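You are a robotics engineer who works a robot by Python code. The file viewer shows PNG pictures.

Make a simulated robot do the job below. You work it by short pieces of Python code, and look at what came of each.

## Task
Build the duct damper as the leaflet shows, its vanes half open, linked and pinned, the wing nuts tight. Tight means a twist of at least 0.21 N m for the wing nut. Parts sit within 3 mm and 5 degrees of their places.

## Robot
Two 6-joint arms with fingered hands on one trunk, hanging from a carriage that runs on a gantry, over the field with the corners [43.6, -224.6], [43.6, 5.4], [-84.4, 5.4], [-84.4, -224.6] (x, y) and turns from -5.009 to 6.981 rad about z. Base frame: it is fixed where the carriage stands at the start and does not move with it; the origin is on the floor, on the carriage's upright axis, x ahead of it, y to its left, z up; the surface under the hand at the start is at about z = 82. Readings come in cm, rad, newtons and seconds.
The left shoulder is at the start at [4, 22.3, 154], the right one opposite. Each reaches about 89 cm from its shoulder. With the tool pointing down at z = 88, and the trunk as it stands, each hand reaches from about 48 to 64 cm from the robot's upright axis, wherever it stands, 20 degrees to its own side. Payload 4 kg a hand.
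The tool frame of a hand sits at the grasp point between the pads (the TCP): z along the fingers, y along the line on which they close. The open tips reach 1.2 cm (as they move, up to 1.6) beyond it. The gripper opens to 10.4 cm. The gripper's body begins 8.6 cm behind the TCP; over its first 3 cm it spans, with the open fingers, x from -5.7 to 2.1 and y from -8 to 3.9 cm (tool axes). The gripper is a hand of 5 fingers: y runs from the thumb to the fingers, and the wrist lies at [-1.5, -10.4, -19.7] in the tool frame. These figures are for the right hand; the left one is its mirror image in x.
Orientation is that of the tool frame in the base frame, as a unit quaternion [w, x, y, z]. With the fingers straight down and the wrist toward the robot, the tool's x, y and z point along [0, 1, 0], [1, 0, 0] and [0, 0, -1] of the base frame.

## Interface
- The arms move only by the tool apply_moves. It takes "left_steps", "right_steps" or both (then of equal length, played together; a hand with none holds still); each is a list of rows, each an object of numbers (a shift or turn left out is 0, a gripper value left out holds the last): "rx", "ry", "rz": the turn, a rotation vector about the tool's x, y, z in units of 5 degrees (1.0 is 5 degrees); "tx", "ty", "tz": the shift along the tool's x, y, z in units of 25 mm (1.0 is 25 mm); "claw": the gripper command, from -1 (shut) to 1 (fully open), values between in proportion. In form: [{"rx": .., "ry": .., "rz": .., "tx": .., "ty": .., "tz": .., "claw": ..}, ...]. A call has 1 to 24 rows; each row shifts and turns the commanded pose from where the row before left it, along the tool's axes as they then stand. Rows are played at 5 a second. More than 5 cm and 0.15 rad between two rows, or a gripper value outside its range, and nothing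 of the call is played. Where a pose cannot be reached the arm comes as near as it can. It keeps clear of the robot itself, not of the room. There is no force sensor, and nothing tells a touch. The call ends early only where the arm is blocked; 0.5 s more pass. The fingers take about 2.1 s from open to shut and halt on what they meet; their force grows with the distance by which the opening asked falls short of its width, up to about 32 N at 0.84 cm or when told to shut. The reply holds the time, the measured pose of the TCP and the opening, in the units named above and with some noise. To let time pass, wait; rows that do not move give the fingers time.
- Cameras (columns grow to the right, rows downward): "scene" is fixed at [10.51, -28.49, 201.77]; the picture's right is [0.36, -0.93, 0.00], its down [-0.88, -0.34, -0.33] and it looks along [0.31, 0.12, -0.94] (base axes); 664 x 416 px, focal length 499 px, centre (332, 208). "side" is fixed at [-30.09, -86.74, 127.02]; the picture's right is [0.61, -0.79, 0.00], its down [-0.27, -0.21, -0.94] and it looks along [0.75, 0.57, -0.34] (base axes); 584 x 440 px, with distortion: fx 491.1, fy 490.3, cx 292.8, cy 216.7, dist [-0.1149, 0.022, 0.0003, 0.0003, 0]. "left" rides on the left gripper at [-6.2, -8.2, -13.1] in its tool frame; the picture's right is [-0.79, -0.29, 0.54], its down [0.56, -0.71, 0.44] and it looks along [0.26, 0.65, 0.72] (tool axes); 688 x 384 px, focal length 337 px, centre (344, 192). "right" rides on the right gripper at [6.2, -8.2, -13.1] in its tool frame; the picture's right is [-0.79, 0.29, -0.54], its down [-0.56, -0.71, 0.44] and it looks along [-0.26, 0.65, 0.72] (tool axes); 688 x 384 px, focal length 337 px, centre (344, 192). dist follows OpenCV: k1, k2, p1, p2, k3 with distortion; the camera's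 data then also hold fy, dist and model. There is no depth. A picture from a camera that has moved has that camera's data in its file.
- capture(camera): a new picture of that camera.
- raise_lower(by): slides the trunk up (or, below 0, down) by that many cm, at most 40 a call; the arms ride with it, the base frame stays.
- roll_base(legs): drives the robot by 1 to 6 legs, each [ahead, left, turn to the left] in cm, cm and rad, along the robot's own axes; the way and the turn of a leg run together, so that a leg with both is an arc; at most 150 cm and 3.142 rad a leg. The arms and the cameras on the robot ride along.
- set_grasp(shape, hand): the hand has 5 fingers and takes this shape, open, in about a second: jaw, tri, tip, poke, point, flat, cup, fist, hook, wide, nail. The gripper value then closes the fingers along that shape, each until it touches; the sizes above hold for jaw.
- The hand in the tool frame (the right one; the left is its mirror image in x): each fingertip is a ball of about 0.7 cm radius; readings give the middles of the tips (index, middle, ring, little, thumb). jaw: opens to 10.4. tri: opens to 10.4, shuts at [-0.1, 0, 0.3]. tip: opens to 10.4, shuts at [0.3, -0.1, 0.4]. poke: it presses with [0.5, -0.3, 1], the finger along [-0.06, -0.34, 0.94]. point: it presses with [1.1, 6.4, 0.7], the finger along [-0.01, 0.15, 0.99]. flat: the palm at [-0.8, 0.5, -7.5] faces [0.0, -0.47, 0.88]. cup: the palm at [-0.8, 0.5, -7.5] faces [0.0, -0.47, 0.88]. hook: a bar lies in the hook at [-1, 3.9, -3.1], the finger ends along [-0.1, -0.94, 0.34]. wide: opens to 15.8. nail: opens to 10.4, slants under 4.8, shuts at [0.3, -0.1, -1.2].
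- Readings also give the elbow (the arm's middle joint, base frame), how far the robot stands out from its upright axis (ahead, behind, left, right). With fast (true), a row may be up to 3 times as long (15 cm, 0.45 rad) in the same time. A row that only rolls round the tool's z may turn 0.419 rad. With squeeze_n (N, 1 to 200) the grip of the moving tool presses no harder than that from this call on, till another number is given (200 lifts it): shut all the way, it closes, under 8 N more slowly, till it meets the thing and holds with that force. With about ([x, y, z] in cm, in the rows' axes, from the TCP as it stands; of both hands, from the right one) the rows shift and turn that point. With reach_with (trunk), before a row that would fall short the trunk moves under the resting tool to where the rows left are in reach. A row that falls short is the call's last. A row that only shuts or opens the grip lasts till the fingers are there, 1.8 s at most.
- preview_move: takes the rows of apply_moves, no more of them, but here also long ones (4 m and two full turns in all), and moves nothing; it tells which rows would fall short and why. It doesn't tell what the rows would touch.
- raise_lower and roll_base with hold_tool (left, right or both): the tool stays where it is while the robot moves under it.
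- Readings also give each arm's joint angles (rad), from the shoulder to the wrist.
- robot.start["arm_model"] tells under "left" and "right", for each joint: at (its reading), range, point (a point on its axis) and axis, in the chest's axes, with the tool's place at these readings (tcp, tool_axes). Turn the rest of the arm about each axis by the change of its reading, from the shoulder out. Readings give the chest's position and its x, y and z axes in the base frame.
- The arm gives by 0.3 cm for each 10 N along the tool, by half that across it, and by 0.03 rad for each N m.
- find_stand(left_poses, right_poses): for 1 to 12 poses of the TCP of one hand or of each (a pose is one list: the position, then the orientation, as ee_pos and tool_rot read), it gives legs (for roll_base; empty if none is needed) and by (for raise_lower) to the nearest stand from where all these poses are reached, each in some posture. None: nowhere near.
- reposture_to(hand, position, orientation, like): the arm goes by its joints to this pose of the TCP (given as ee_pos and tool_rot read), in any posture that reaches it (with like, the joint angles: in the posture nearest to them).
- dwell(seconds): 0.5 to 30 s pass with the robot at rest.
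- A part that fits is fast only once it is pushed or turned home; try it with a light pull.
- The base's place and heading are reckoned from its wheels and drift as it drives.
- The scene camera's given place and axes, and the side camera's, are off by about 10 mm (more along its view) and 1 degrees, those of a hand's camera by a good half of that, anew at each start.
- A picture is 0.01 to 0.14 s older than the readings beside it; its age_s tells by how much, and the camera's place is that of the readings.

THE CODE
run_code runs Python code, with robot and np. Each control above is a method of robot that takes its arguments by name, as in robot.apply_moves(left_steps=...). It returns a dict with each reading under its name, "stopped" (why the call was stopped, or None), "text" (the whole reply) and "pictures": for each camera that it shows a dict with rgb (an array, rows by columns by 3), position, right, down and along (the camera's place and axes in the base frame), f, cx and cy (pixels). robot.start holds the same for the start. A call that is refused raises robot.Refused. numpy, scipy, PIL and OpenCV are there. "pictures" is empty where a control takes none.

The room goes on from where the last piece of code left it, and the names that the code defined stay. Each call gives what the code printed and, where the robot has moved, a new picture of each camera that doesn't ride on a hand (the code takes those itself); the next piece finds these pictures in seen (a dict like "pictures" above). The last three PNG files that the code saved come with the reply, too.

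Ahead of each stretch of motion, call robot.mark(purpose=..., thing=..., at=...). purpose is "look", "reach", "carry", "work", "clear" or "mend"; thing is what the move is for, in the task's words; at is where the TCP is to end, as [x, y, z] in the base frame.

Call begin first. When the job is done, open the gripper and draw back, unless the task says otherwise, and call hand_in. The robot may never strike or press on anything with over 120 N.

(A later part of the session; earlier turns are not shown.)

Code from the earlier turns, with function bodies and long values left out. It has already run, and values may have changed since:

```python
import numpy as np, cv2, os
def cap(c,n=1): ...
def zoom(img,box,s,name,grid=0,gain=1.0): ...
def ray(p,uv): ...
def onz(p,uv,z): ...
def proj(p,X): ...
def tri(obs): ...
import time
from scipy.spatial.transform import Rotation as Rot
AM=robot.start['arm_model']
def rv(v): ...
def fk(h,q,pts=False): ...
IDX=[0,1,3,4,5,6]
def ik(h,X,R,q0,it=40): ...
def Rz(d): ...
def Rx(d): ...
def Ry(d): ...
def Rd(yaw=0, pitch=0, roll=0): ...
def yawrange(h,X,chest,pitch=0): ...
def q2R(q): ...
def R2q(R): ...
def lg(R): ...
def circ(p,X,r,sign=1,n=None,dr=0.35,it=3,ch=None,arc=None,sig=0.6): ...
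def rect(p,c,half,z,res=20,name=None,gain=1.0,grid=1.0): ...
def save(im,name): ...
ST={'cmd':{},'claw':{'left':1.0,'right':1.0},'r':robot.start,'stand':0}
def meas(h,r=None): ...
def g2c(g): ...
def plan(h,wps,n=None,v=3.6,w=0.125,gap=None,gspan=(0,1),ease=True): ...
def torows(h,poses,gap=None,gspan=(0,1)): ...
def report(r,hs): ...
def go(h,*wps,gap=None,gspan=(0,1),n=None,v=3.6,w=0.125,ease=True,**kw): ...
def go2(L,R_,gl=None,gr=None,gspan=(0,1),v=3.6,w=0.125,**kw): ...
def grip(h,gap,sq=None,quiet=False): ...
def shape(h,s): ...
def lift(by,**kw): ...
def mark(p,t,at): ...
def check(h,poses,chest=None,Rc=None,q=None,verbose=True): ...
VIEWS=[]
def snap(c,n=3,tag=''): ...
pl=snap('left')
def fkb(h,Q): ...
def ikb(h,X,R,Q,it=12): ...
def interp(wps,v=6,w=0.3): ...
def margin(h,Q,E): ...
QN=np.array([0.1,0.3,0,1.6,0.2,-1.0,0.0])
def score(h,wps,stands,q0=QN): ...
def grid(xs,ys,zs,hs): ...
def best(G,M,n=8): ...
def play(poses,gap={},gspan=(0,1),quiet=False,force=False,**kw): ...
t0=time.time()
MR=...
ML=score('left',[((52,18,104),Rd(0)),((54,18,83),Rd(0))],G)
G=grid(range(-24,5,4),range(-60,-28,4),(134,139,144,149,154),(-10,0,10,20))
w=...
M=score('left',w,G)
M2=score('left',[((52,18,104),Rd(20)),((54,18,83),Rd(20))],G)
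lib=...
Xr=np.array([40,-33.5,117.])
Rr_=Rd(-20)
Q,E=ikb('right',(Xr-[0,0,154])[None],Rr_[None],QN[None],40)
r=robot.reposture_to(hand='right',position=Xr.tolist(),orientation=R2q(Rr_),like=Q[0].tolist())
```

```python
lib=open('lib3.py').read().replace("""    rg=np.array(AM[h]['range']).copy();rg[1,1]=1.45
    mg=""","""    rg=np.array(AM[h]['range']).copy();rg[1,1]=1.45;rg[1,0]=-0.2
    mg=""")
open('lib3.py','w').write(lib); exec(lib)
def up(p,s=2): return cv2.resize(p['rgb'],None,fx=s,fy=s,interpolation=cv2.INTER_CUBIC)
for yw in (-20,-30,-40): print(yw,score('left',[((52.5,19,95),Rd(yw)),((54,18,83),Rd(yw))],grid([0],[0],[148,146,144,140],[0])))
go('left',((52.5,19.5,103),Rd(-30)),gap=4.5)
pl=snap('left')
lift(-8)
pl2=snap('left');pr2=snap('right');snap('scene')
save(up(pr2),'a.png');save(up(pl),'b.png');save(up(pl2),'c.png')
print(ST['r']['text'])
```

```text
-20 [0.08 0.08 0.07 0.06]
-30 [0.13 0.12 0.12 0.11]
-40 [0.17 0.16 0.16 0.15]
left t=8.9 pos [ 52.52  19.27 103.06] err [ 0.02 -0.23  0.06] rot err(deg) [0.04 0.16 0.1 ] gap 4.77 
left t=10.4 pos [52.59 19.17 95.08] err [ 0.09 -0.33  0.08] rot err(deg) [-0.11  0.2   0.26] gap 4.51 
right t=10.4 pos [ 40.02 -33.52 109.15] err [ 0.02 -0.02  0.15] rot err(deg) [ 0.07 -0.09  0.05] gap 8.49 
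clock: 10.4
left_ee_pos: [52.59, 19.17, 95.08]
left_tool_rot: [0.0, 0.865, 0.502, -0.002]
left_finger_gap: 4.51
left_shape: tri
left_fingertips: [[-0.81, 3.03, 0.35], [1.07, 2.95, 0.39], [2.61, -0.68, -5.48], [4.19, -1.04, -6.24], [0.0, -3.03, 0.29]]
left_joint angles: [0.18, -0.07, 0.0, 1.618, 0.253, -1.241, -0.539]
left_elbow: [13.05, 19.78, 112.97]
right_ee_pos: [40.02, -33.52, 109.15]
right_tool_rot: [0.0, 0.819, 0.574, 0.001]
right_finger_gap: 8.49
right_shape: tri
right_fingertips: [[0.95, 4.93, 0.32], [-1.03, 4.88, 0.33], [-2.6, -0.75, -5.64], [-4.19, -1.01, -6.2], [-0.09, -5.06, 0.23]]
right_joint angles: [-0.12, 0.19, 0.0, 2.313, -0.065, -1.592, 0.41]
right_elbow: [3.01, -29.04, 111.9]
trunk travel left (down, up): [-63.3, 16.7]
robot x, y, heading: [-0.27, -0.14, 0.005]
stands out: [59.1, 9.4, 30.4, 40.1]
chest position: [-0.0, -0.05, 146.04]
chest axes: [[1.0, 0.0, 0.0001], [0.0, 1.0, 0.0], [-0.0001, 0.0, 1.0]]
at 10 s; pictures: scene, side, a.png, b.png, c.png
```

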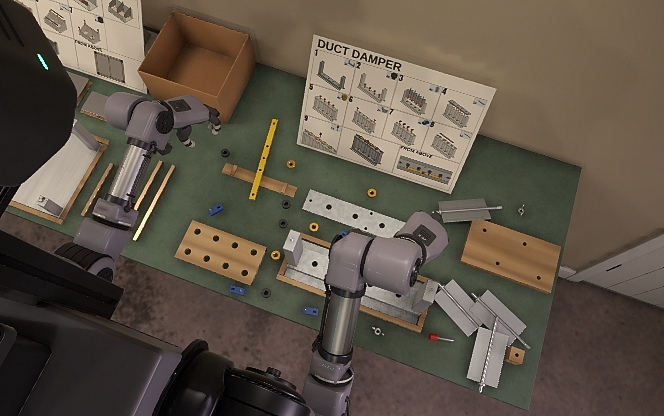

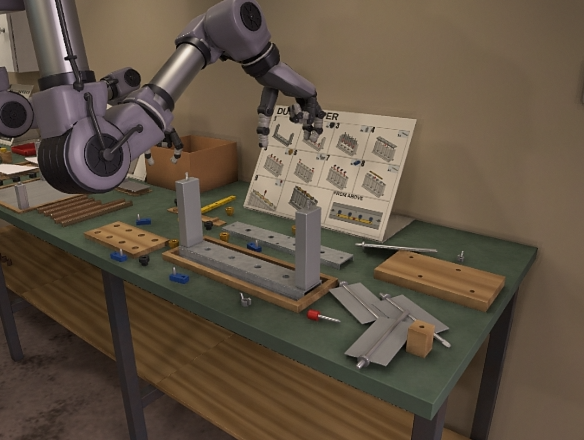

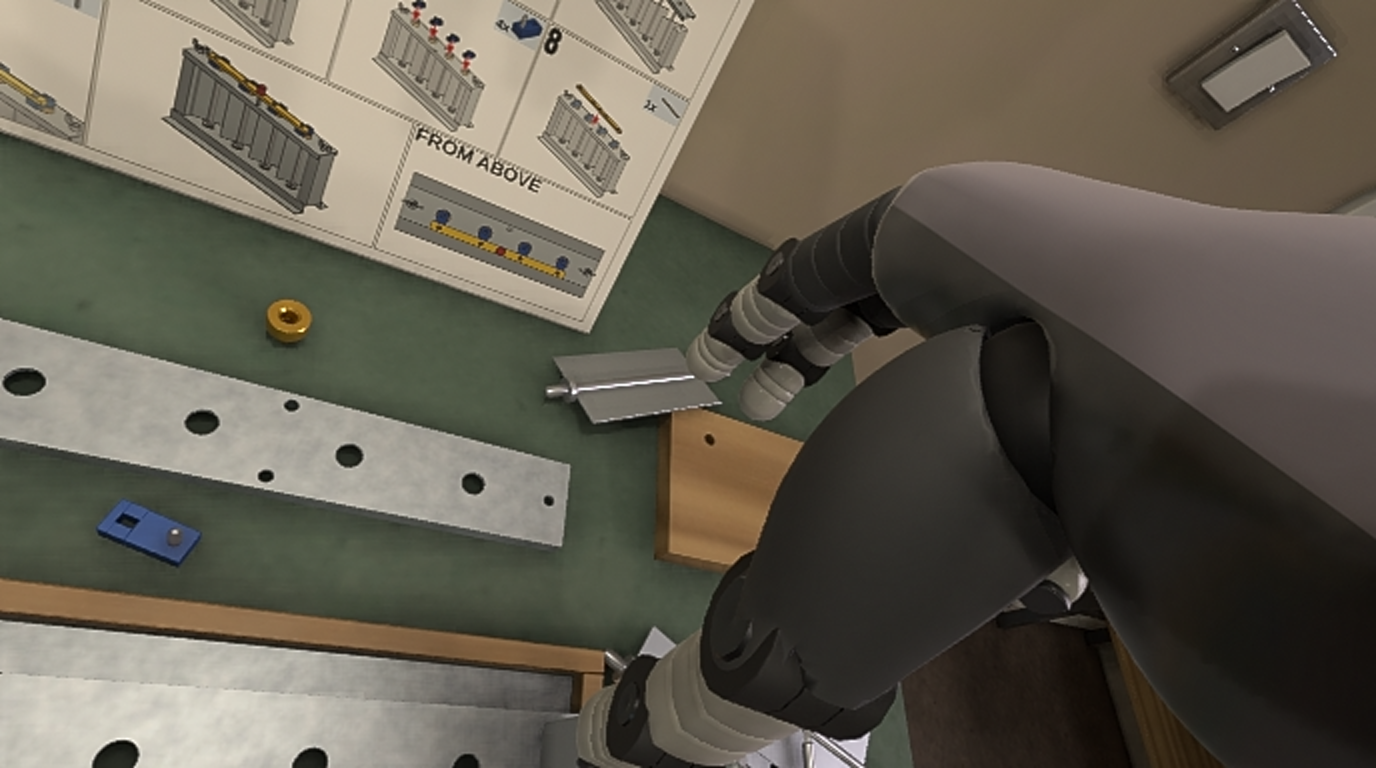

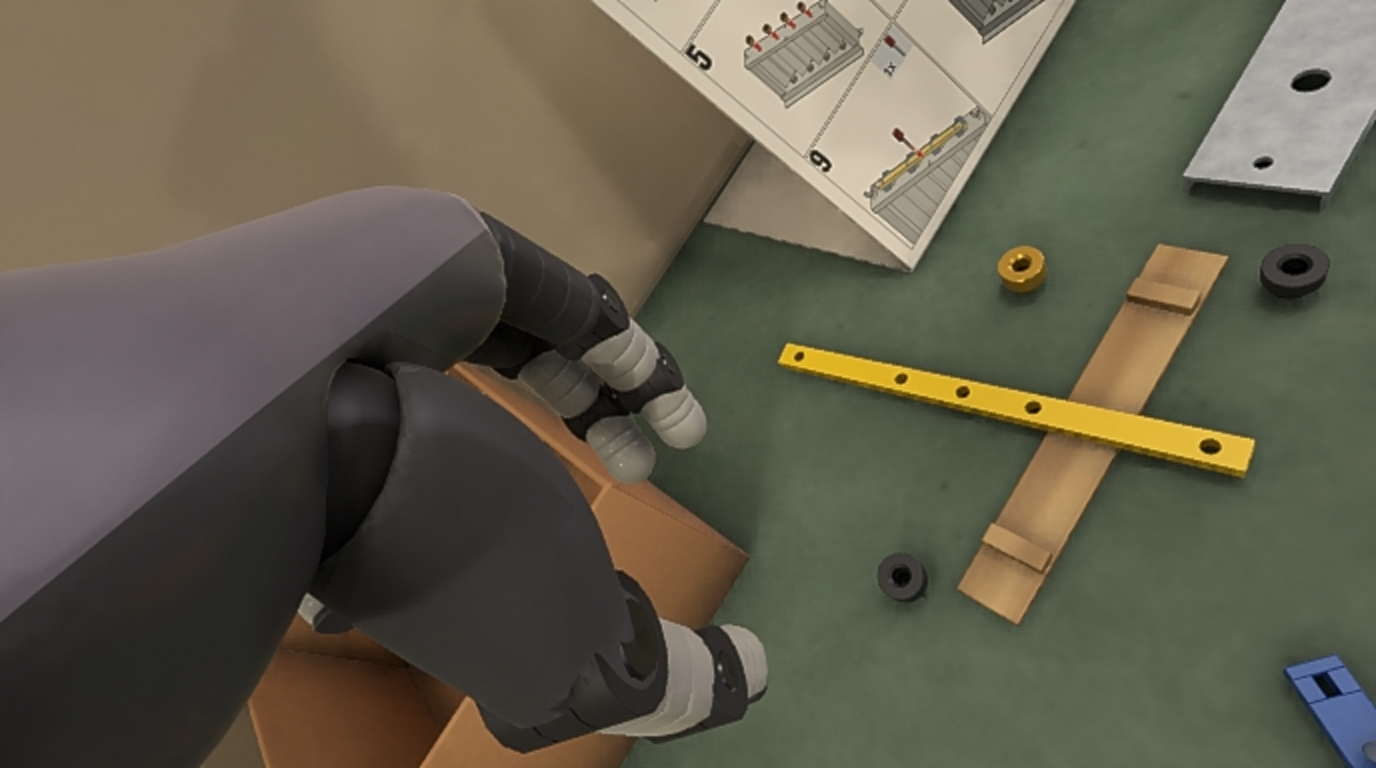

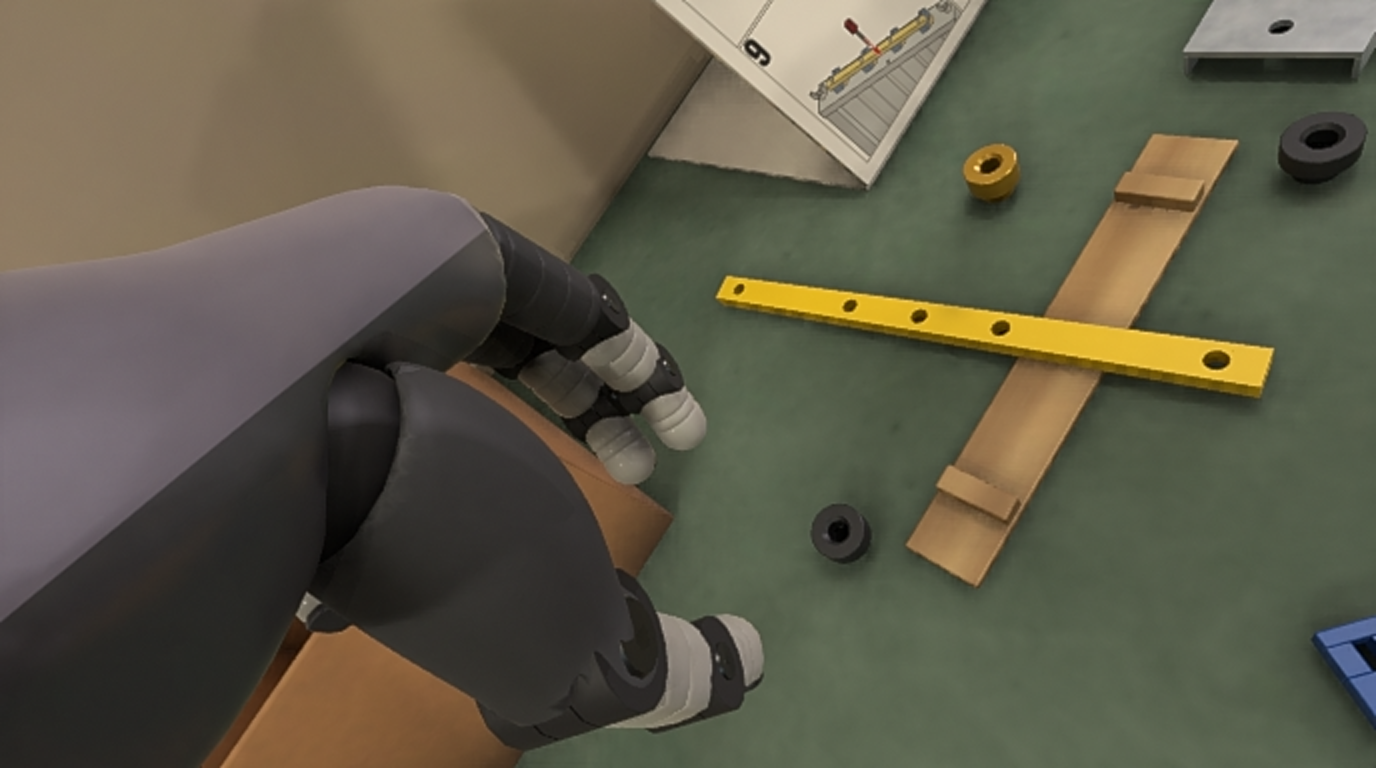

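```python
lib=r'''
import scipy.sparse as sp, scipy.sparse.linalg as spl
CAMS=['left','right','scene','side']
def camR(p):
    M=np.array([p['right'],p['down'],p['along']],float).T; U,_,Vt=np.linalg.svd(M); return U@Vt
BA=dict(cam={c:np.zeros(6) for c in CAMS},view={},stand={0:np.zeros(3)},sc={0:np.zeros(3)},lm={},obs={},tip=[],cons=[],prior={})
def he_nom(c):
    V=[p for p in VIEWS if p['cam']==c]
    t=np.mean([p['R'].T@(p['position']-p['tcp']) for p in V],0)
    R=Rot.from_matrix(np.array([p['R'].T@camR(p) for p in V])).mean().as_matrix()
    return t,R
def stT(s=None):
    s=ST['stand'] if s is None else s; d=BA['stand'][s]; c=np.array([35,-25,0.]); R=rv([0,0,d[2]])
    return R,c-R@c+[d[0],d[1],0]
def r2w(X,R=None,s=None):
    A,t=stT(s); return A@np.array(X,float)+t if R is None else (A@np.array(X,float)+t,A@R)
def w2r(X,R=None,s=None):
    A,t=stT(s); return A.T@(np.array(X,float)-t) if R is None else (A.T@(np.array(X,float)-t),A.T@R)
def cal(p,noise=True):
    q=dict(p);R=camR(p);X=np.array(p['position'],float);d=BA['cam'][p['cam']]
    X=X+R@d[:3];R=R@rv(d[3:])
    if p['cam'] in('left','right'):
        v=BA['view'].get(p['id'],np.zeros(6)) if noise else np.zeros(6); X=X+v[:3];R=rv(v[3:])@R
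        X,R=r2w(X,R,p['stand'])
    q['position']=X;q['right'],q['down'],q['along']=R.T; return q
def toolcam(p):
    t,R=he_nom(p['cam']);d=BA['cam'][p['cam']];q=dict(p);q['position']=t+R@d[:3];q['right'],q['down'],q['along']=(R@rv(d[3:])).T;return q
def addobs(p,name,uv,sig=0.3):
    o,d=ray(dict(p,position=np.zeros(3),right=[1,0,0],down=[0,1,0],along=[0,0,1]),uv)
    BA['obs'][(p['id'],name)]=(d[:2]/d[2],sig/p['f'],np.array(uv,float))
VS=(0.06,0.0015)
def solve(it=6,verbose=True):
    O=list(BA['obs'].items());vids=sorted({k[0] for k,_ in O if VIEWS[k[0]]['cam'] in('left','right')});lms=sorted({k[1] for k,_ in O});sts=sorted(BA['stand'])
    oc=np.array([CAMS.index(VIEWS[k[0]]['cam']) for k,_ in O]);hand=(oc<2)
    ov=np.array([vids.index(k[0]) if h else 0 for (k,_),h in zip(O,hand)]);os_=np.array([sts.index(VIEWS[k[0]]['stand']) if h else 0 for (k,_),h in zip(O,hand)]);ol=np.array([lms.index(k[1]) for k,_ in O])
    cR={i:camR(VIEWS[i]) for i in {k[0] for k,_ in O}}
    R0_=np.array([cR[k[0]] for k,_ in O]);X0=np.array([VIEWS[k[0]]['position'] for k,_ in O]);xy=np.array([v[0] for _,v in O]);sg=np.array([v[1] for _,v in O])
    C=np.array([BA['cam'][c] for c in CAMS]);V=np.array([BA['view'].get(i,np.zeros(6)) for i in vids]);Sd=np.array([BA['stand'][s] for s in sts]);L=np.array([BA['lm'][n] for n in lms],float)
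    c0=np.array([35,-25,0.]);HE={c:he_nom(c) for c in('left','right')}
    def f(c,v,s,l):
        v=v*hand[:,None];s=s*hand[:,None]
        X=X0+np.einsum('nij,nj->ni',R0_,c[:,:3])+v[:,:3];R=Rot.from_rotvec(v[:,3:]).as_matrix()@R0_@Rot.from_rotvec(c[:,3:]).as_matrix()
        A=Rot.from_rotvec(np.c_[0*s[:,:2],s[:,2]]).as_matrix();X=np.einsum('nij,nj->ni',A,X-c0)+c0+np.c_[s[:,:2],0*s[:,0]];R=A@R
        Y=np.einsum('nji,nj->ni',R,l-X);return (Y[:,:2]/Y[:,2:]-xy)/sg[:,None]
    def ft(d,c,Xt,uvn,s):
        t,R=HE[c];Y=(R@rv(d[3:])).T@(Xt-t-R@d[:3]);return (Y[:2]/Y[2]-uvn)/s
    offs=np.cumsum([0,C.size,V.size,Sd.size,L.size]);n=len(O)
    for k in range(it):
        a=[C[oc],V[ov],Sd[os_],L[ol]];r0=f(*a);w=1/np.sqrt(1+(np.linalg.norm(r0,axis=1)/2.5)**2)
        I=[];Jc=[];Dv=[];res=[(r0*w[:,None]).ravel()]
        for g,ix in enumerate([oc,ov,os_,ol]):
            m=a[g].shape[1]
            for j in range(m):
                b=list(a);b[g]=a[g].copy();b[g][:,j]+=1e-5;dj=(f(*b)-r0)/1e-5*w[:,None]
                I.append(np.arange(2*n));Jc.append(np.repeat(offs[g]+ix*m+j,2));Dv.append(dj.ravel())
        row=2*n
        def add(cols,vals,r):
            nonlocal row
            I.append(np.full(len(cols),row));Jc.append(np.array(cols));Dv.append(np.array(vals,float));res.append([r]);row+=1
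        for i in range(4):
            for j in range(6):
                s=([0.6,0.011] if i<2 else [1.3,0.018])[j//3];add([i*6+j],[1/s],C[i,j]/s)
        for i in range(len(vids)):
            for j in range(6): s=VS[j//3]*VIEWS[vids[i]].get('loose',1);add([offs[1]+i*6+j],[1/s],V[i,j]/s)
        for i,s_ in enumerate(sts):
            for j in range(3): s=1e-5 if s_==0 else [1.5,1.5,0.015][j];add([offs[2]+i*3+j],[1/s],(Sd[i,j]-BA['sc'][s_][j])/s)
        for i,nm in enumerate(lms):
            for j in range(3): add([offs[3]+i*3+j],[1/30],0)
            if nm in BA['prior']: z,s=BA['prior'][nm];add([offs[3]+i*3+2],[1/s],(L[i,2]-z)/s)
        for kind,na,nb,val,s in BA['cons']:
            if na not in lms or nb not in lms: continue
            i,j=lms.index(na),lms.index(nb);d=L[i]-L[j]
            if kind=='z': add([offs[3]+i*3+2,offs[3]+j*3+2],[1/s,-1/s],(d[2]-val)/s)
            else: u=d/np.linalg.norm(d);add([offs[3]+i*3+q for q in range(3)]+[offs[3]+j*3+q for q in range(3)],np.r_[u,-u]/s,(np.linalg.norm(d)-val)/s)
        tr=[]
        for c,Xt,uvn,s in BA['tip']:
            i=CAMS.index(c);r=ft(C[i],c,Xt,uvn,s);Jt=np.array([(ft(C[i]+1e-5*np.eye(6)[j],c,Xt,uvn,s)-r)/1e-5 for j in range(6)]).T;tr.append(r*s*336.6)
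            for q in range(2): add(list(range(i*6,i*6+6)),Jt[q],r[q])
        J=sp.csr_matrix((np.concatenate(Dv),(np.concatenate(I),np.concatenate(Jc))),shape=(row,offs[-1]));rr=np.concatenate(res)
        H=(J.T@J).tocsc();dx=-spl.spsolve(H,J.T@rr)
        C=C+dx[:offs[1]].reshape(C.shape);V=V+dx[offs[1]:offs[2]].reshape(V.shape);Sd=Sd+dx[offs[2]:offs[3]].reshape(Sd.shape);L=L+dx[offs[3]:].reshape(L.shape)
    for i,c in enumerate(CAMS): BA['cam'][c]=C[i]
    for i,v in enumerate(vids): BA['view'][v]=V[i]
    for i,s in enumerate(sts): BA['stand'][s]=Sd[i]
    for i,nm in enumerate(lms): BA['lm'][nm]=L[i]
    r0=f(C[oc],V[ov],Sd[os_],L[ol]);px=r0*sg[:,None]*np.array([VIEWS[k[0]]['f'] for k,_ in O])[:,None];BA['res']={k:px[i] for i,(k,_) in enumerate(O)}
    if verbose:
        print('n',n,'median px %.2f'%np.median(np.linalg.norm(px,axis=1)),'view rms',V[:,:3].std(0),np.degrees(V[:,3:].std(0)))
        print('outliers',[(O[i][0],px[i].round(1).tolist()) for i in np.argsort(-np.linalg.norm(r0,axis=1))[:6] if np.linalg.norm(r0[i])>3.5])
    if verbose>1:
        sd=np.sqrt(np.diag(np.linalg.inv(H.toarray()))[:24]).reshape(4,6)
        for i,c in enumerate(CAMS): print(c,C[i,:3],np.degrees(C[i,3:]),'sd',sd[i,:3],np.degrees(sd[i,3:]))
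        print('tips',np.array(tr).round(1).tolist())
LMD={}
def detect(p,names,dr=None,show=None,tol=0.5):
    q=cal(p);out=[]
    for n in names:
        if n not in LMD: continue
        r,sign,ch=LMD[n];X=BA['lm'][n]
        if (X-q['position'])@q['along']<3: continue
        uv=proj(q,X)
        if not(6<uv[0]<q['rgb'].shape[1]-6 and 6<uv[1]<q['rgb'].shape[0]-6): continue
        pxs=np.linalg.norm(X-q['position'])/q['f']
        c=circ(q,X,r,sign,dr=dr or min(0.8*r,max(0.3,3*pxs)),ch=ch)
        if c is None: continue
        if abs(c[1]-r)<0.06+0.3*pxs and c[2]<0.012+0.2*pxs and c[3]>0.8 and np.linalg.norm(c[0]-X)<tol:
            addobs(p,n,proj(q,c[0]),0.25 if p['cam'] in('left','right') else 0.3);out.append(n)
    return out
def drawlm(p,names=None,s=2):
    q=cal(p);im=np.ascontiguousarray(up(p,s))
    for n in names or BA['lm']:
        if (BA['lm'][n]-q['position'])@q['along']<3: continue
        uv=(proj(q,BA['lm'][n])+.5)*s
        if np.abs(uv).max()>5000: continue
        col=(0,255,0) if (p['id'],n) in BA['obs'] else (255,0,0)
        cv2.circle(im,tuple(int(v) for v in uv),2,col,-1);cv2.putText(im,n,(int(uv[0])+5,int(uv[1])-5),0,0.4,col,1)
    return im
'''
open('lib4.py','w').write(lib); exec(lib)
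for p in VIEWS:
    print(p['id'],p['cam'],p['tag'],p['t'],(p['R'].T@(p['position']-p['tcp'])) if 'R' in p else '', np.degrees(lg(he_nom(p['cam'])[1].T@p['R'].T@camR(p))) if 'R' in p else '')
for c in('left','right'): print(he_nom(c))
zoom(VIEWS[7]['rgb'],(270,170,450,384),6,'a.png',10)
zoom(VIEWS[8]['rgb'],(270,140,420,384),5,'b.png',10)
zoom(VIEWS[9]['rgb'],(160,100,400,345),5,'c.png',10);
print(VIEWS[7]['tips'],VIEWS[8]['tips'])
```

```text
0 scene start 0.0  
1 side start 0.0  
2 right start 0.0 [  6.23  -8.07 -13.02] [ 0.05 -0.04  0.15]
3 right  3.3 [  6.28  -8.32 -13.02] [ 0.1   0.1  -0.07]
4 left  3.3 [ -6.1   -8.25 -13.2 ] [ 0.01 -0.1  -0.12]
5 right  7.0 [  6.29  -8.36 -12.99] [ 0.    0.02 -0.03]
6 left  8.9 [ -6.23  -8.2  -13.2 ] [-0.02  0.08 -0.02]
7 left  10.4 [ -6.15  -8.35 -13.23] [0.01 0.01 0.14]
8 right  10.4 [  6.16  -8.12 -13.1 ] [-0.16 -0.08 -0.04]
9 scene  10.4  
(array([ -6.16,  -8.27, -13.21]), array([[-0.79,  0.56,  0.26],
       [-0.29, -0.71,  0.65],
       [ 0.54,  0.43,  0.72]]))
(array([  6.24,  -8.22, -13.03]), array([[-0.79, -0.56, -0.26],
       [ 0.29, -0.71,  0.65],
       [-0.54,  0.44,  0.72]]))
[[-0.81  3.03  0.35]
 [ 1.07  2.95  0.39]
 [ 2.61 -0.68 -5.48]
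 [ 4.19 -1.04 -6.24]
 [ 0.   -3.03  0.29]] [[ 0.95  4.93  0.32]
 [-1.03  4.88  0.33]
 [-2.6  -0.75 -5.64]
 [-4.19 -1.01 -6.2 ]
 [-0.09 -5.06  0.23]]
at 10 s; pictures: a.png, b.png, c.png
```

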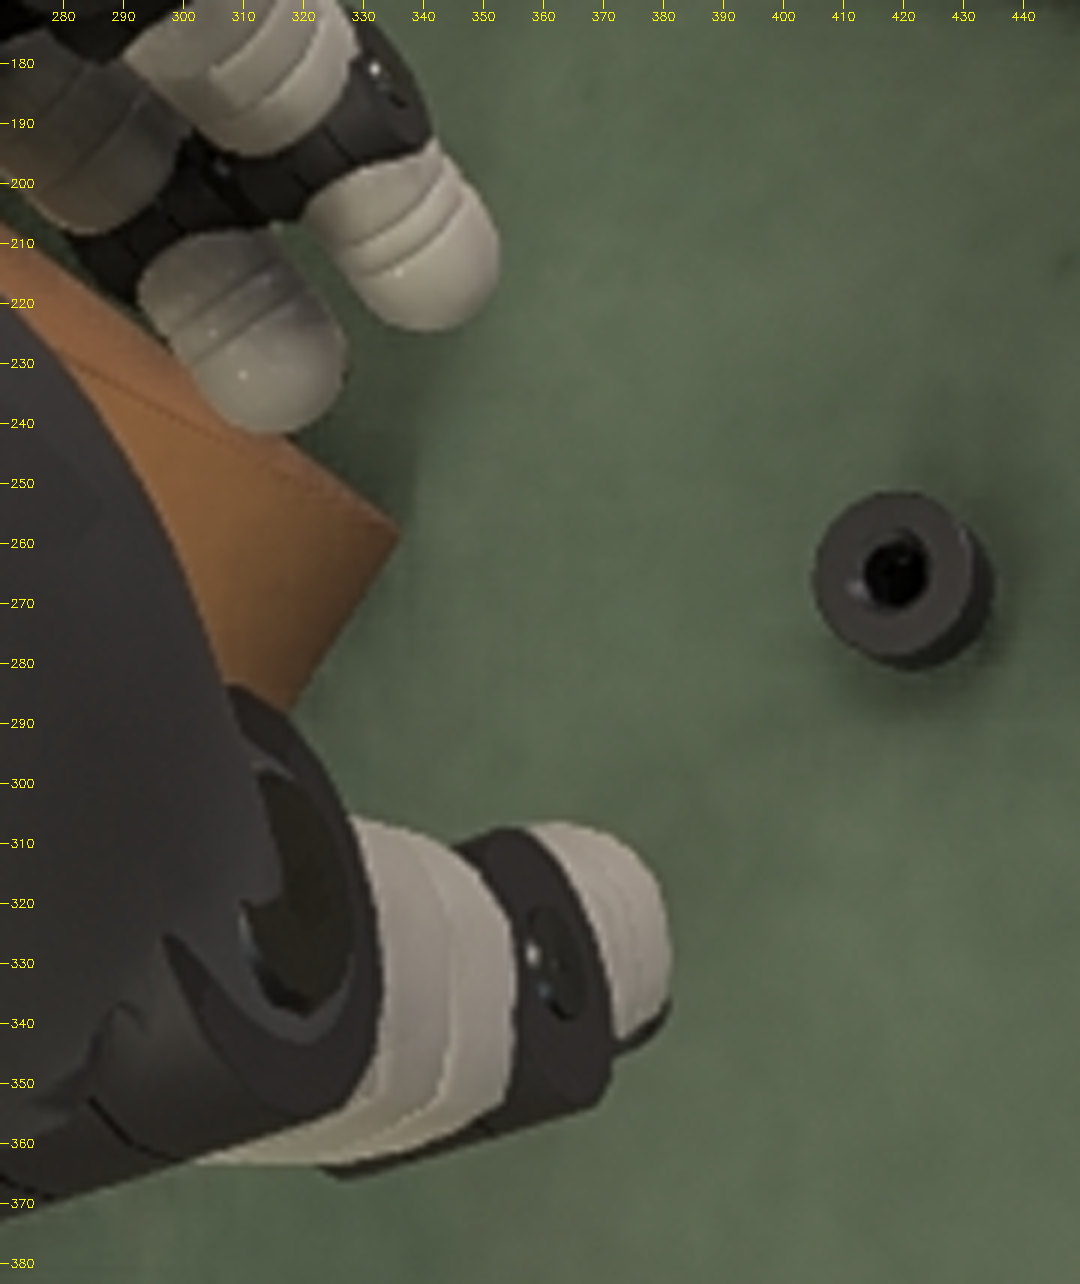

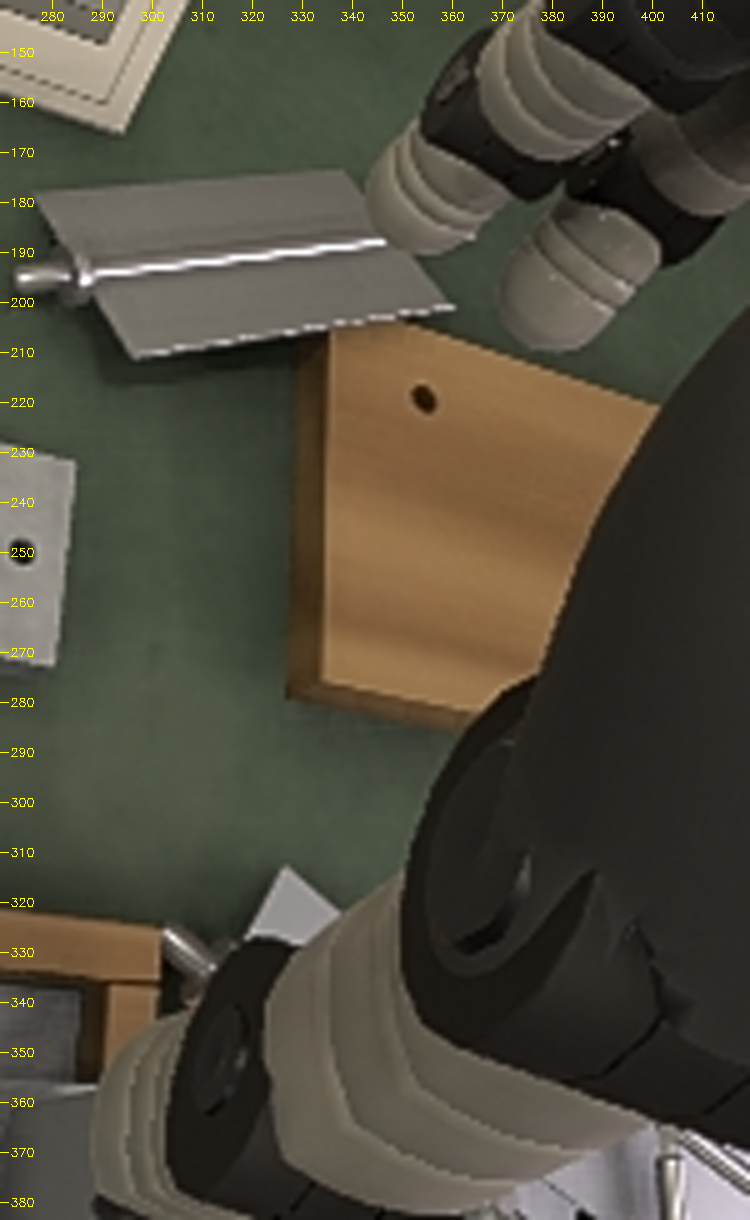

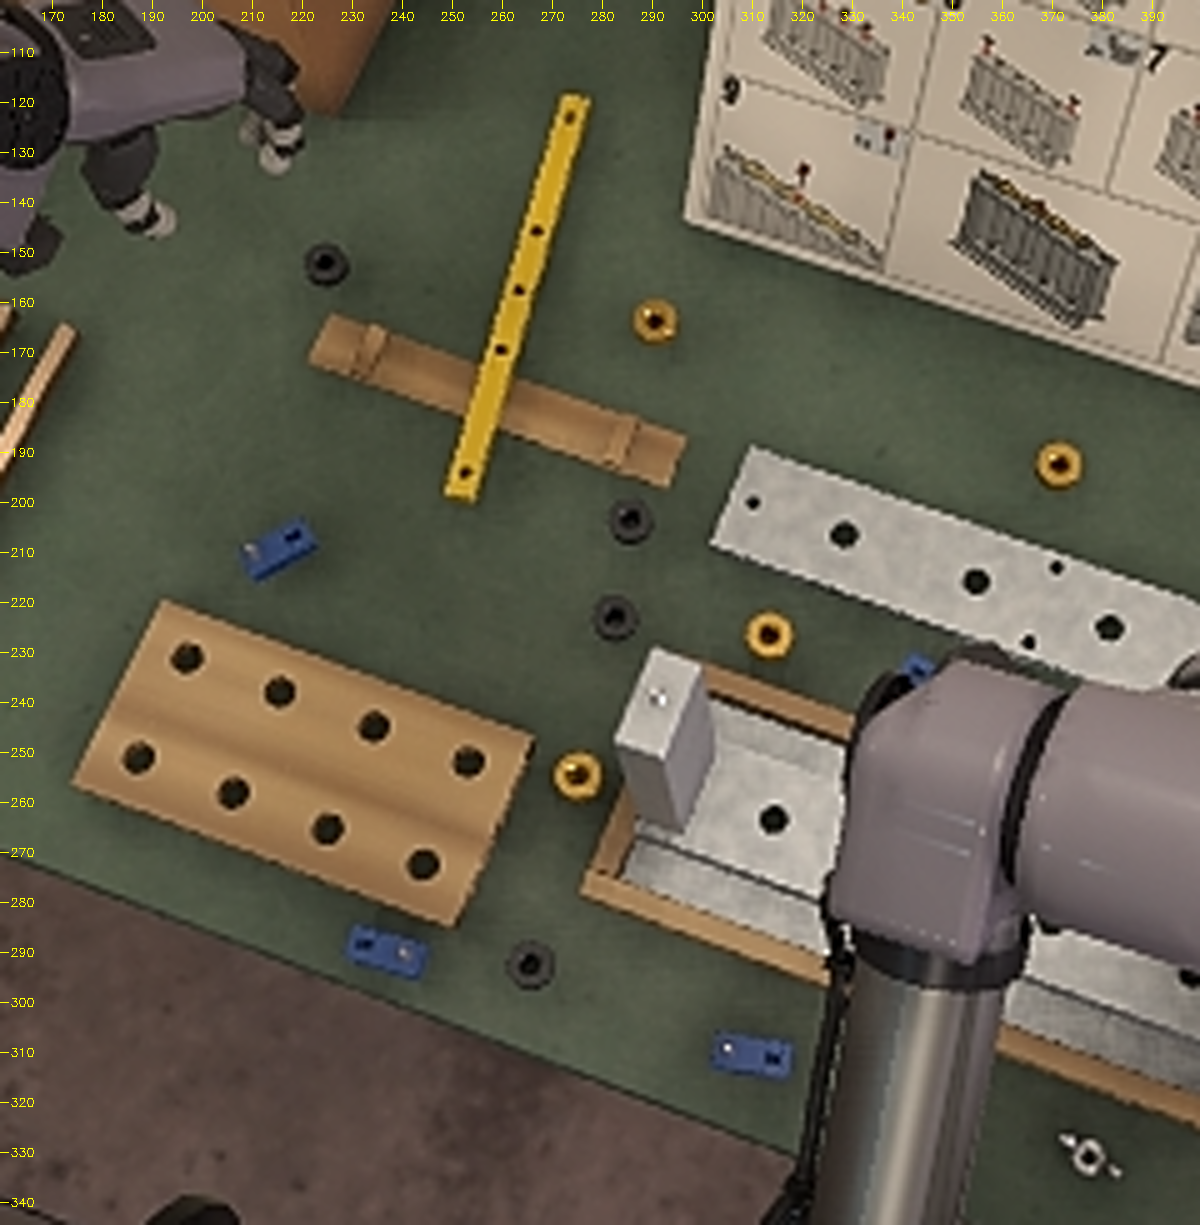

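```python
M2={2:dict(T1=(188,351),T2=(285,409),T3=(374,461),T4=(458,511),Ts1=(116,308),Ts2=(513,544),Tpb=(349,414),Tpf=(311,458),H2=(136,616),H3=(255,673),H4=(364,726),L1=(83,38),L2=(10,81),b1=(87,167),b2=(371,352),b3=(82,401),B1=(671,538),LBL=(148,127),LBR=(599,423),LTR=(813,155)),
3:dict(H1=(195,515),H2=(311,577),H3=(417,633),H4=(514,685),T1=(331,329),T2=(418,385),T3=(500,437),T4=(576,486),Ts1=(265,287),Ts2=(627,518),Tpb=(474,391),Tpf=(445,432),L1=(213,30),L2=(154,71),L3=(122,94),L4=(85,120),k2=(151,262),b1=(230,153),b3=(245,375),b2=(489,332),LBL=(276,118),LBR=(694,406),LTR=(913,142),SL=(77,317)),
8:dict(T1=(24,381),T2=(202,422),T3=(349,455),T4=(473,483),Ts2=(548,500),Tpb=(292,405),Tpf=(265,476),b2=(289,316),B1=(710,439),LBR=(589,333)),
6:dict(T1=(1311,80),Ts1=(1263,162),L1=(799,356),L2=(901,379),L3=(962,392),L4=(1033,407),L5=(1210,446),b1=(1021,264),k2=(1295,265),k1=(901,576),LBL=(911,270)),
7:dict(Ts1=(1281,26),L1=(738,289),L2=(850,306),L3=(919,316),L4=(1001,328),L5=(1216,360),b1=(990,165),k2=(1324,135),k1=(838,530),LBL=(868,188))}
M1={0:dict(H1=(314,263),H2=(341.5,273.5),H3=(369.5,283.5),T1=(328,206),T2=(354.5,215.5),T3=(381,224.5),T4=(408,234),Ts1=(310,199.8),Tpb=(370.6,212.8),Tpf=(365,227.7),L1=(273.3,122.8),L2=(266.8,145.5),L3=(263.2,157.3),L4=(259.5,169.2),L5=(252.4,193.7),k1=(224.5,151.8),k2=(285.5,203.2),k3=(282.3,222.7),k4=(265.3,292.2),b1=(290.4,163.5),b2=(371,192.2),b3=(313.2,226.3),b4=(274.8,254.2),B1=(483.8,229.7),B2=(523.8,243.4),B3=(496.8,262.8),B4=(537.8,277.3),LBL=(296.2,143.7),LBR=(450.3,193.2),LTL=(313.3,34),LTR=(496.5,88.5),SL=(291,238.5),
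 R1=(196.8,230.8),R2=(215.3,237.7),R3=(234.2,244.6),R4=(253,251.7),R5=(187.2,251),R6=(206,257.8),R7=(225,265.1),R8=(244.1,272.2),BK=(516,354.4)),
1:dict(H1=(207,248.5),H2=(231,257),H3=(257,266),H4=(285.5,276),B1=(410.7,256.6),B2=(457.8,269.4),B3=(419.6,275.7),B4=(471.6,290.7),Ts2=(341,257),T1=(247.5,229.5),T2=(270,236.3),LBL=(243,206.5),LBR=(382.3,242.5),LTL=(275.3,104.8),LTR=(416,119),SL=(186,172.3),BK=(421.2,326.2),
 R1=(116,225.2),R2=(128.2,229.8),R3=(141,234.6),R4=(154.3,239.6),R5=(97,231.8),R6=(108.8,236.5),R7=(121.3,241.7),R8=(134.6,247.2),k4=(143.3,256.3),b4=(273*0+173.2,240.6),b3=(223.6,233.8),b1=(229,208),k2=(207.8,222.3))}
for i,d in M2.items(): M1[i]={k:(v[0]/2-.25,v[1]/2-.25) for k,v in d.items()}
names={n for d in M1.values() for n in d}
for n in names:
    ob=[(VIEWS[i],d[n]) for i,d in M1.items() if n in d]
    BA['lm'][n]=tri(ob)[0] if len(ob)>1 else onz(ob[0][0],ob[0][1],83.7)
    for p,uv in ob: addobs(p,n,uv,0.6)
BA['prior']['k3']=(83.7,0.3)
for a,b in [('H1','H2'),('H2','H3'),('H3','H4'),('T1','T2'),('T2','T3'),('T3','T4')]: BA['cons']+=[('z',a,b,0,0.01),('d',a,b,7.0,0.02)]
for grp in (['T1','Ts1','Ts2','Tpb','Tpf'],['B1','B2','B3','B4'],['R%d'%i for i in range(1,9)],['k1','k2','k3','k4'],['b1','b2','b3','b4']):
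    for b in grp[1:]: BA['cons'].append(('z',grp[0],b,0,0.01))
def addtip(p,i,uv,s=1.3): BA['tip'].append((p['cam'],p['tips'][i],np.array([(uv[0]-344)/p['f'],(uv[1]-192)/p['f']]),s/p['f']))
addtip(VIEWS[7],0,(340.7,212.6));addtip(VIEWS[7],1,(315.3,230));addtip(VIEWS[8],0,(354,180));addtip(VIEWS[8],1,(380,199.5))
solve(8,2)
for n in sorted(BA['lm']): print(n,BA['lm'][n],end='; ')
```

```text
n 146 median px 0.16 view rms [0.01 0.02 0.01] [0.04 0.03 0.03]
outliers []
left [ 0.09 -0.21 -0.04] [-0.11 -0.23 -0.22] sd [0.13 0.15 0.27] [0.4  0.34 0.19]
right [ 0.03  0.27 -0.37] [ 0.11  0.14 -0.42] sd [0.1  0.1  0.23] [0.24 0.21 0.16]
scene [-0.62 -0.87  0.61] [-0.08  0.78  0.35] sd [0.53 0.63 0.29] [0.3  0.25 0.22]
side [0.49 0.45 0.19] [-0.45  0.45  0.22] sd [0.45 0.41 0.31] [0.22 0.23 0.2 ]
tips [[0.1, -1.0], [-0.0, 1.0], [0.6, -0.1], [-0.3, -0.2]]
B1 [ 57.69 -51.65  84.11]; B2 [ 57.65 -61.71  84.11]; B3 [ 50.65 -56.68  84.11]; B4 [ 50.62 -66.75  84.11]; BK [ 31.07 -65.19  86.37]; H1 [ 35.2  -15.54  84.35]; H2 [ 35.16 -22.54  84.35]; H3 [ 35.17 -29.54  84.35]; H4 [ 35.14 -36.55  84.35]; L1 [67.47  8.47 82.88]; L2 [60.51  7.51 83.09]; L3 [57.07  7.   83.18]; L4 [53.58  6.5  83.3 ]; L5 [46.68  5.52 83.47]; LBL [64.1   0.67 82.44]; LBR [ 64.92 -41.56  82.24]; LTL [ 79.1    0.84 108.59]; LTR [ 79.89 -41.09 108.51]; R1 [32.94 14.56 83.32]; R2 [32.94  9.54 83.32]; R3 [32.95  4.5  83.32]; R4 [32.92 -0.5  83.32]; R5 [27.52 14.52 83.32]; R6 [27.55  9.56 83.32]; R7 [27.51  4.52 83.32]; R8 [27.51 -0.48 83.32]; SL [ 35.26 -10.62 100.28]; T1 [ 50.19 -13.55  83.43]; T2 [ 50.16 -20.55  83.43]; T3 [ 50.18 -27.55  83.43]; T4 [ 50.17 -34.55  83.43]; Tpb [ 52.29 -24.08  83.43]; Tpf [ 48.06 -24.04  83.43]; Ts1 [50.21 -8.66 83.43]; Ts2 [ 50.16 -39.48  83.43]; b1 [57.56 -0.46 83.99]; b2 [ 57.34 -22.41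  83.99]; b3 [ 43.85 -11.97  83.99]; b4 [34.08 -5.81 83.99]; k1 [54.69 16.81 83.9 ]; k2 [47.09 -3.3  83.9 ]; k3 [42.08 -4.49 83.9 ]; k4 [24.85 -7.18 83.9 ];
at 10 s; pictures: none, as the robot has not moved
```

```python
for n,v in [('H1',3),('H2',3),('T2',8),('T3',8),('Tpb',8),('Ts2',8),('L3',7),('L5',7),('B1',8),('R3',0),('k1',7)]:
    print(n,circ(cal(VIEWS[v]),BA['lm'][n],dict(H=.68,T=.68 if len(n)==2 else .38,L=.35,B=.45,R=.7,k=.45)[n[0]],1,dr=0.25))
print('k1 outer',circ(cal(VIEWS[7]),BA['lm']['k1'],1.05,0,dr=0.2,arc=range(-20,160,5)),circ(cal(VIEWS[7]),BA['lm']['k1'],1.05,0,dr=0.2))
a=zoom(VIEWS[7]['rgb'],(630,45,688,100),10,None,10,1.6);b=zoom(VIEWS[7]['rgb'],(470,60,528,115),10,None,10,1.3)
c=zoom(VIEWS[1]['rgb'],(128,245,157,272),20,None,5,1.6);d=zoom(VIEWS[1]['rgb'],(210,222,239,249),20,None,5,1.3)
save(np.vstack([np.hstack([a,b]),np.hstack([c,d])]),'a.png')
rect(cal(VIEWS[7]),BA['lm']['k1'],2.5,83.9,150,'b.png',1.8,0.5);
```

```text
H1 (array([ 35.19, -15.54,  84.35]), np.float64(0.6815494833373859), 0.008823405958273134, 7.978192329406738)
H2 (array([ 35.18, -22.54,  84.35]), np.float64(0.6780434132023002), 0.008999473439404326, 8.12333869934082)
T2 (array([ 50.16, -20.56,  83.43]), np.float64(0.6896749640950304), 0.010859961782467342, 7.484853744506836)
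T3 (array([ 50.16, -27.56,  83.43]), np.float64(0.6872387751406532), 0.008636557493558294, 6.444767475128174)
Tpb (array([ 52.27, -24.05,  83.43]), np.float64(0.34194963873944323), 0.009577774913382159, 6.711979389190674)
Ts2 (array([ 50.15, -39.48,  83.43]), np.float64(0.33430942999139224), 0.008024102938787303, 4.617826461791992)
L3 (array([57.08,  7.  , 83.18]), np.float64(0.3373306060116109), 0.009837876878190932, 5.8555450439453125)
L5 (array([46.69,  5.53, 83.47]), np.float64(0.3517365896574822), 0.004935113498767657, 10.424728393554688)
B1 (array([ 57.7 , -51.58,  84.11]), np.float64(0.41903335556437304), 0.020058980700674495, 2.2826364040374756)
R3 (array([32.89,  4.44, 83.32]), np.float64(0.7382731560007019), 0.017609755936391358, 2.7464797496795654)
k1 (array([54.68, 16.84, 83.9 ]), np.float64(0.4412171102750624), 0.012433709120750036, 2.7481932640075684)
k1 outer (array([54.76, 16.86, 83.9 ]), np.float64(1.0915913910206947), 0.011293126509518303, 3.3184425830841064) (array([54.76, 16.85, 83.9 ]), np.float64(1.0948844095050965), 0.01129927070742609, 3.3440494537353516)
at 10 s; pictures: a.png, b.png
```

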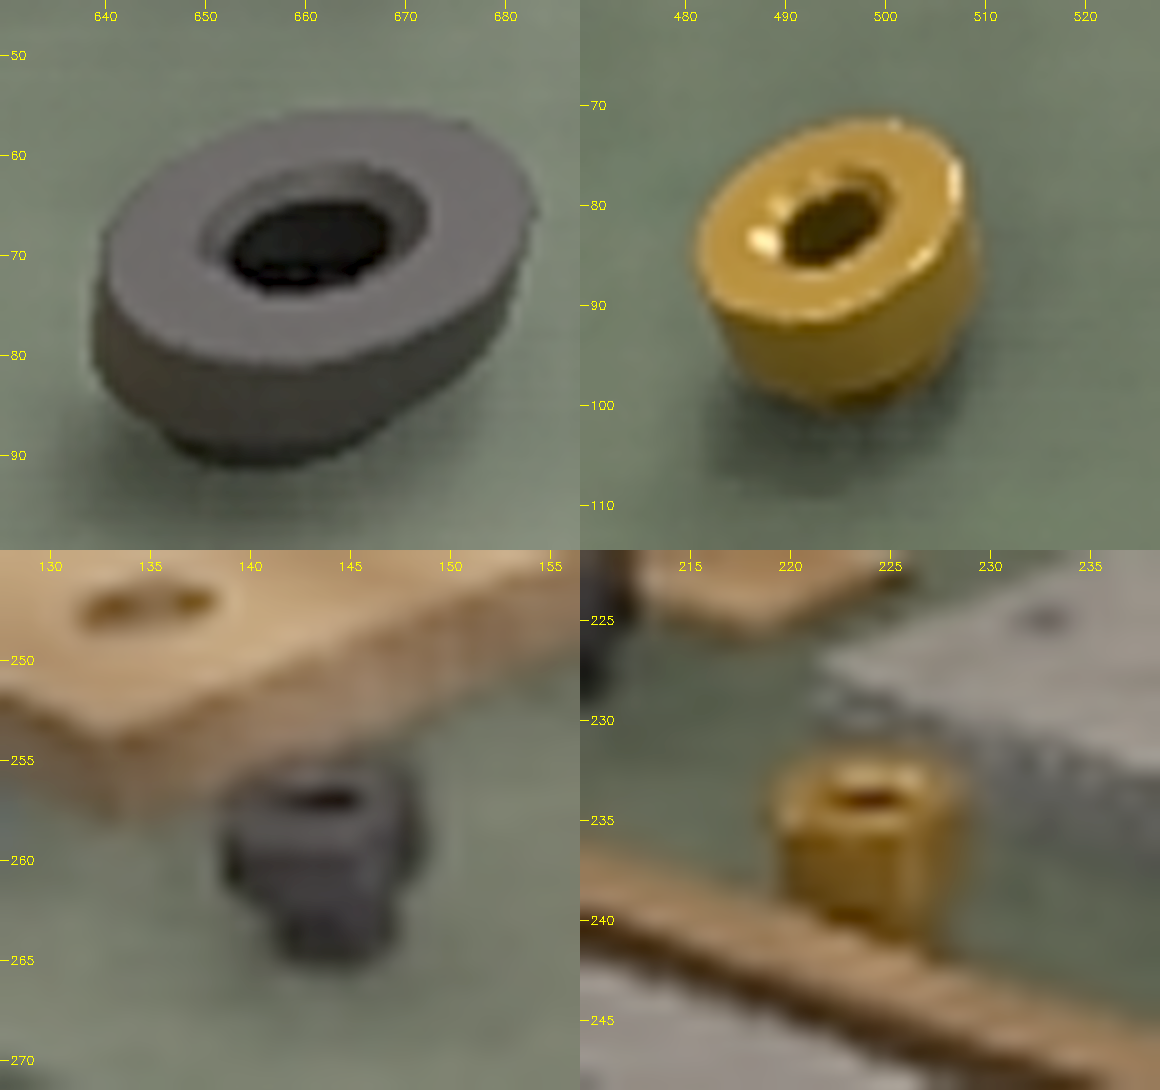

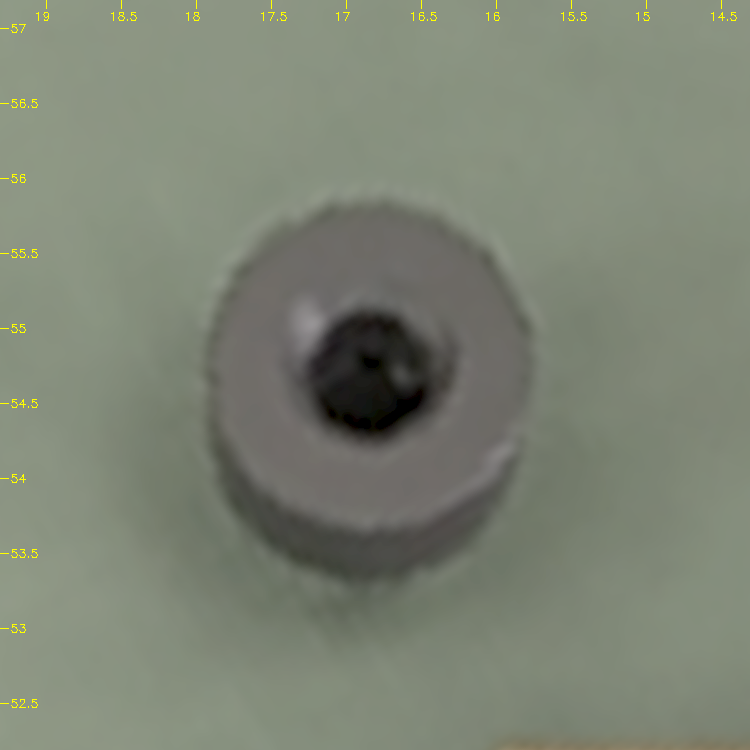

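```python
lib=r'''
VS=(0.015,0.0004)
for n in ['H1','H2','H3','H4']: LMD[n]=(0.68,1,None)
for n in ['T1','T2','T3','T4']: LMD[n]=(0.685,1,None)
for n in ['Ts1','Ts2','Tpb','Tpf','L1','L2','L3','L4','L5']: LMD[n]=(0.34,1,None)
for n in ['B1','B2','B3','B4']: LMD[n]=(0.42,1,None)
for i in range(1,9): LMD['R%d'%i]=(0.74,1,None)
def true(p):
    """TCP pose in the readings' frame from a hand picture's pose"""
    t,R=he_nom(p['cam']);Rt=camR(p)@R.T; return np.array(p['position'])-Rt@t,Rt
def bushfit(q,X,r=1.1,dr=0.25,span=100):
    v=X-q['position'];a=np.degrees(np.arctan2(v[1],v[0]))
    return circ(q,X,r,0,dr=dr,arc=np.arange(a-span,a+span,5))
def detbush(p,names):
    q=cal(p);out=[]
    for n in names:
        X=BA['lm'][n];uv=proj(q,X)
        if (X-q['position'])@q['along']<3 or not(15<uv[0]<q['rgb'].shape[1]-15 and 15<uv[1]<q['rgb'].shape[0]-15): continue
        c=bushfit(q,X)
        if c and abs(c[1]-1.1)<0.06 and c[2]<0.025 and c[3]>0.8: addobs(p,n,proj(q,c[0]),0.4);out.append(n)
    return out
def goW(h,*wps,**kw):
    """waypoints in the fitted world frame"""
    out=[]
    for x in wps:
        X,R=x if isinstance(x,tuple) and len(x)==2 else (x,None)
        out.append(w2r(X,R) if R is not None else (w2r(X),None))
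    return go(h,*out,**kw)
def resync(p):
    X,R=true(p);h=p['cam'];Xc,Rc=ST['cmd'][h];print('resync',X-Xc,np.degrees(lg(R@Rc.T)));ST['cmd'][h]=(X,R)
'''
open('lib5.py','w').write(lib); exec(lib)
for p in VIEWS:
    if p['cam']!='side':
        o=detect(p,[n for (i,n) in list(BA['obs']) if i==p['id']] if p['id']!=5 else list(LMD))
        if p['cam']!='scene': o+=detbush(p,[n for (i,n) in list(BA['obs']) if i==p['id'] and n[0] in 'kb'])
        print(p['id'],o)
solve(6,2)
for n in ['H1','H4','T1','k1','k2','b1','R1','B1','SL','L1']: print(n,BA['lm'][n],end='; ')
resync(VIEWS[7]);resync(VIEWS[8])
R=Rd(-30);K=BA['lm']['k1'].copy()
Xg=K-R@[0.12,0.15,0];Xg[2]=K[2]+0.05
mark('reach','black bush',Xg)
goW('left',(Xg+[0,0,2.2],R),gap=3.6)
p=snap('left');print(true(p)[0],ST['cmd']['left'][0],p['tips'][[0,1,4]])
print(detect(p,list(LMD)),detbush(p,['k1','k2','b1']));solve(4,2);print(BA['lm']['k1'])
save(drawlm(p),'a.png')
```

```text
0 ['H3', 'L5', 'B3', 'R7', 'R4', 'H1', 'Tpf', 'L2', 'T2', 'R6', 'B4', 'R3', 'B1', 'R2', 'L4', 'R8', 'B2', 'T4', 'L1', 'R5', 'T1', 'Tpb', 'Ts1', 'R1', 'H2', 'L3', 'T3']
2 ['H3', 'Ts2', 'Tpf', 'T2', 'B1', 'H4', 'T4', 'L1', 'T1', 'Tpb', 'Ts1', 'H2', 'T3', 'b2', 'b1', 'b3']
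3 ['H3', 'Ts2', 'H1', 'Tpf', 'L2', 'T2', 'L4', 'H4', 'T4', 'L1', 'T1', 'Tpb', 'Ts1', 'H2', 'L3', 'T3', 'k2', 'b2', 'b1', 'b3']
4 []
5 ['T1', 'T2', 'T3', 'T4', 'Ts2', 'Tpb', 'Tpf', 'B1', 'B2', 'B3']
6 ['L5', 'L2', 'L4', 'L1', 'T1', 'Ts1', 'L3', 'k2', 'k1', 'b1']
7 ['L5', 'L2', 'L4', 'L1', 'Ts1', 'L3', 'k2', 'k1', 'b1']
8 ['Ts2', 'Tpf', 'T2', 'B1', 'T4', 'Tpb', 'T3', 'b2']
9 []
n 156 median px 0.11 view rms [0.01 0.01 0.  ] [0.02 0.02 0.01]
outliers []
left [ 0.1  -0.41 -0.36] [-0.65 -0.24 -0.22] sd [0.08 0.1  0.19] [0.21 0.17 0.1 ]
right [-0.    0.26 -0.48] [ 0.12  0.15 -0.53] sd [0.07 0.07 0.13] [0.12 0.1  0.09]
scene [-0.72 -0.81  0.7 ] [-0.05  0.75  0.23] sd [0.4  0.52 0.18] [0.24 0.18 0.13]
side [0.52 0.35 0.23] [-0.47  0.36  0.18] sd [0.32 0.35 0.21] [0.19 0.17 0.14]
tips [[0.1, -1.0], [0.4, 0.5], [1.1, 0.3], [0.0, 0.2]]
H1 [ 35.06 -15.51  84.46]; H4 [ 35.07 -36.5   84.46]; T1 [ 50.07 -13.49  83.49]; k1 [54.53 16.94 83.95]; k2 [46.96 -3.25 83.95]; b1 [57.42 -0.38 84.15]; R1 [32.74 14.49 83.42]; B1 [ 57.61 -51.53  84.21]; SL [ 35.14 -10.57 100.34]; L1 [67.32  8.59 82.89]; resync [ 0.03 -0.28  0.1 ] [-0.03  0.19  0.14]
resync [ 0.04 -0.12  0.19] [0.11 0.08 0.03]
left t=11.8 pos [54.47 16.85 86.22] err [ 0.13 -0.06  0.02] rot err(deg) [ 0.1   0.06 -0.25] gap 3.63 
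[54.49 16.84 86.1 ] [54.34 16.91 86.2 ] [[-0.8   2.49  0.33]
 [ 0.94  2.47  0.4 ]
 [-0.01 -2.52  0.28]]
['L1', 'L2', 'L3', 'L4', 'L5'] ['b1']
n 162 median px 0.12 view rms [0.02 0.01 0.01] [0.02 0.03 0.02]
outliers []
left [ 0.34 -0.28 -0.56] [-0.22 -0.89 -0.13] sd [0.06 0.06 0.15] [0.13 0.1  0.1 ]
right [-0.03  0.32 -0.7 ] [ 0.31  0.22 -0.38] sd [0.07 0.07 0.12] [0.11 0.1  0.08]
scene [-0.94 -0.43  0.57] [0.18 0.82 0.25] sd [0.4  0.51 0.18] [0.24 0.18 0.12]
side [0.32 0.47 0.24] [-0.28  0.43  0.13] sd [0.31 0.35 0.21] [0.18 0.17 0.14]
tips [[-0.6, -1.1], [0.1, 0.3], [0.9, 0.6], [-0.3, 0.3]]
[54.58 16.95 84.15]
at 12 s; pictures: scene, side, a.png
```

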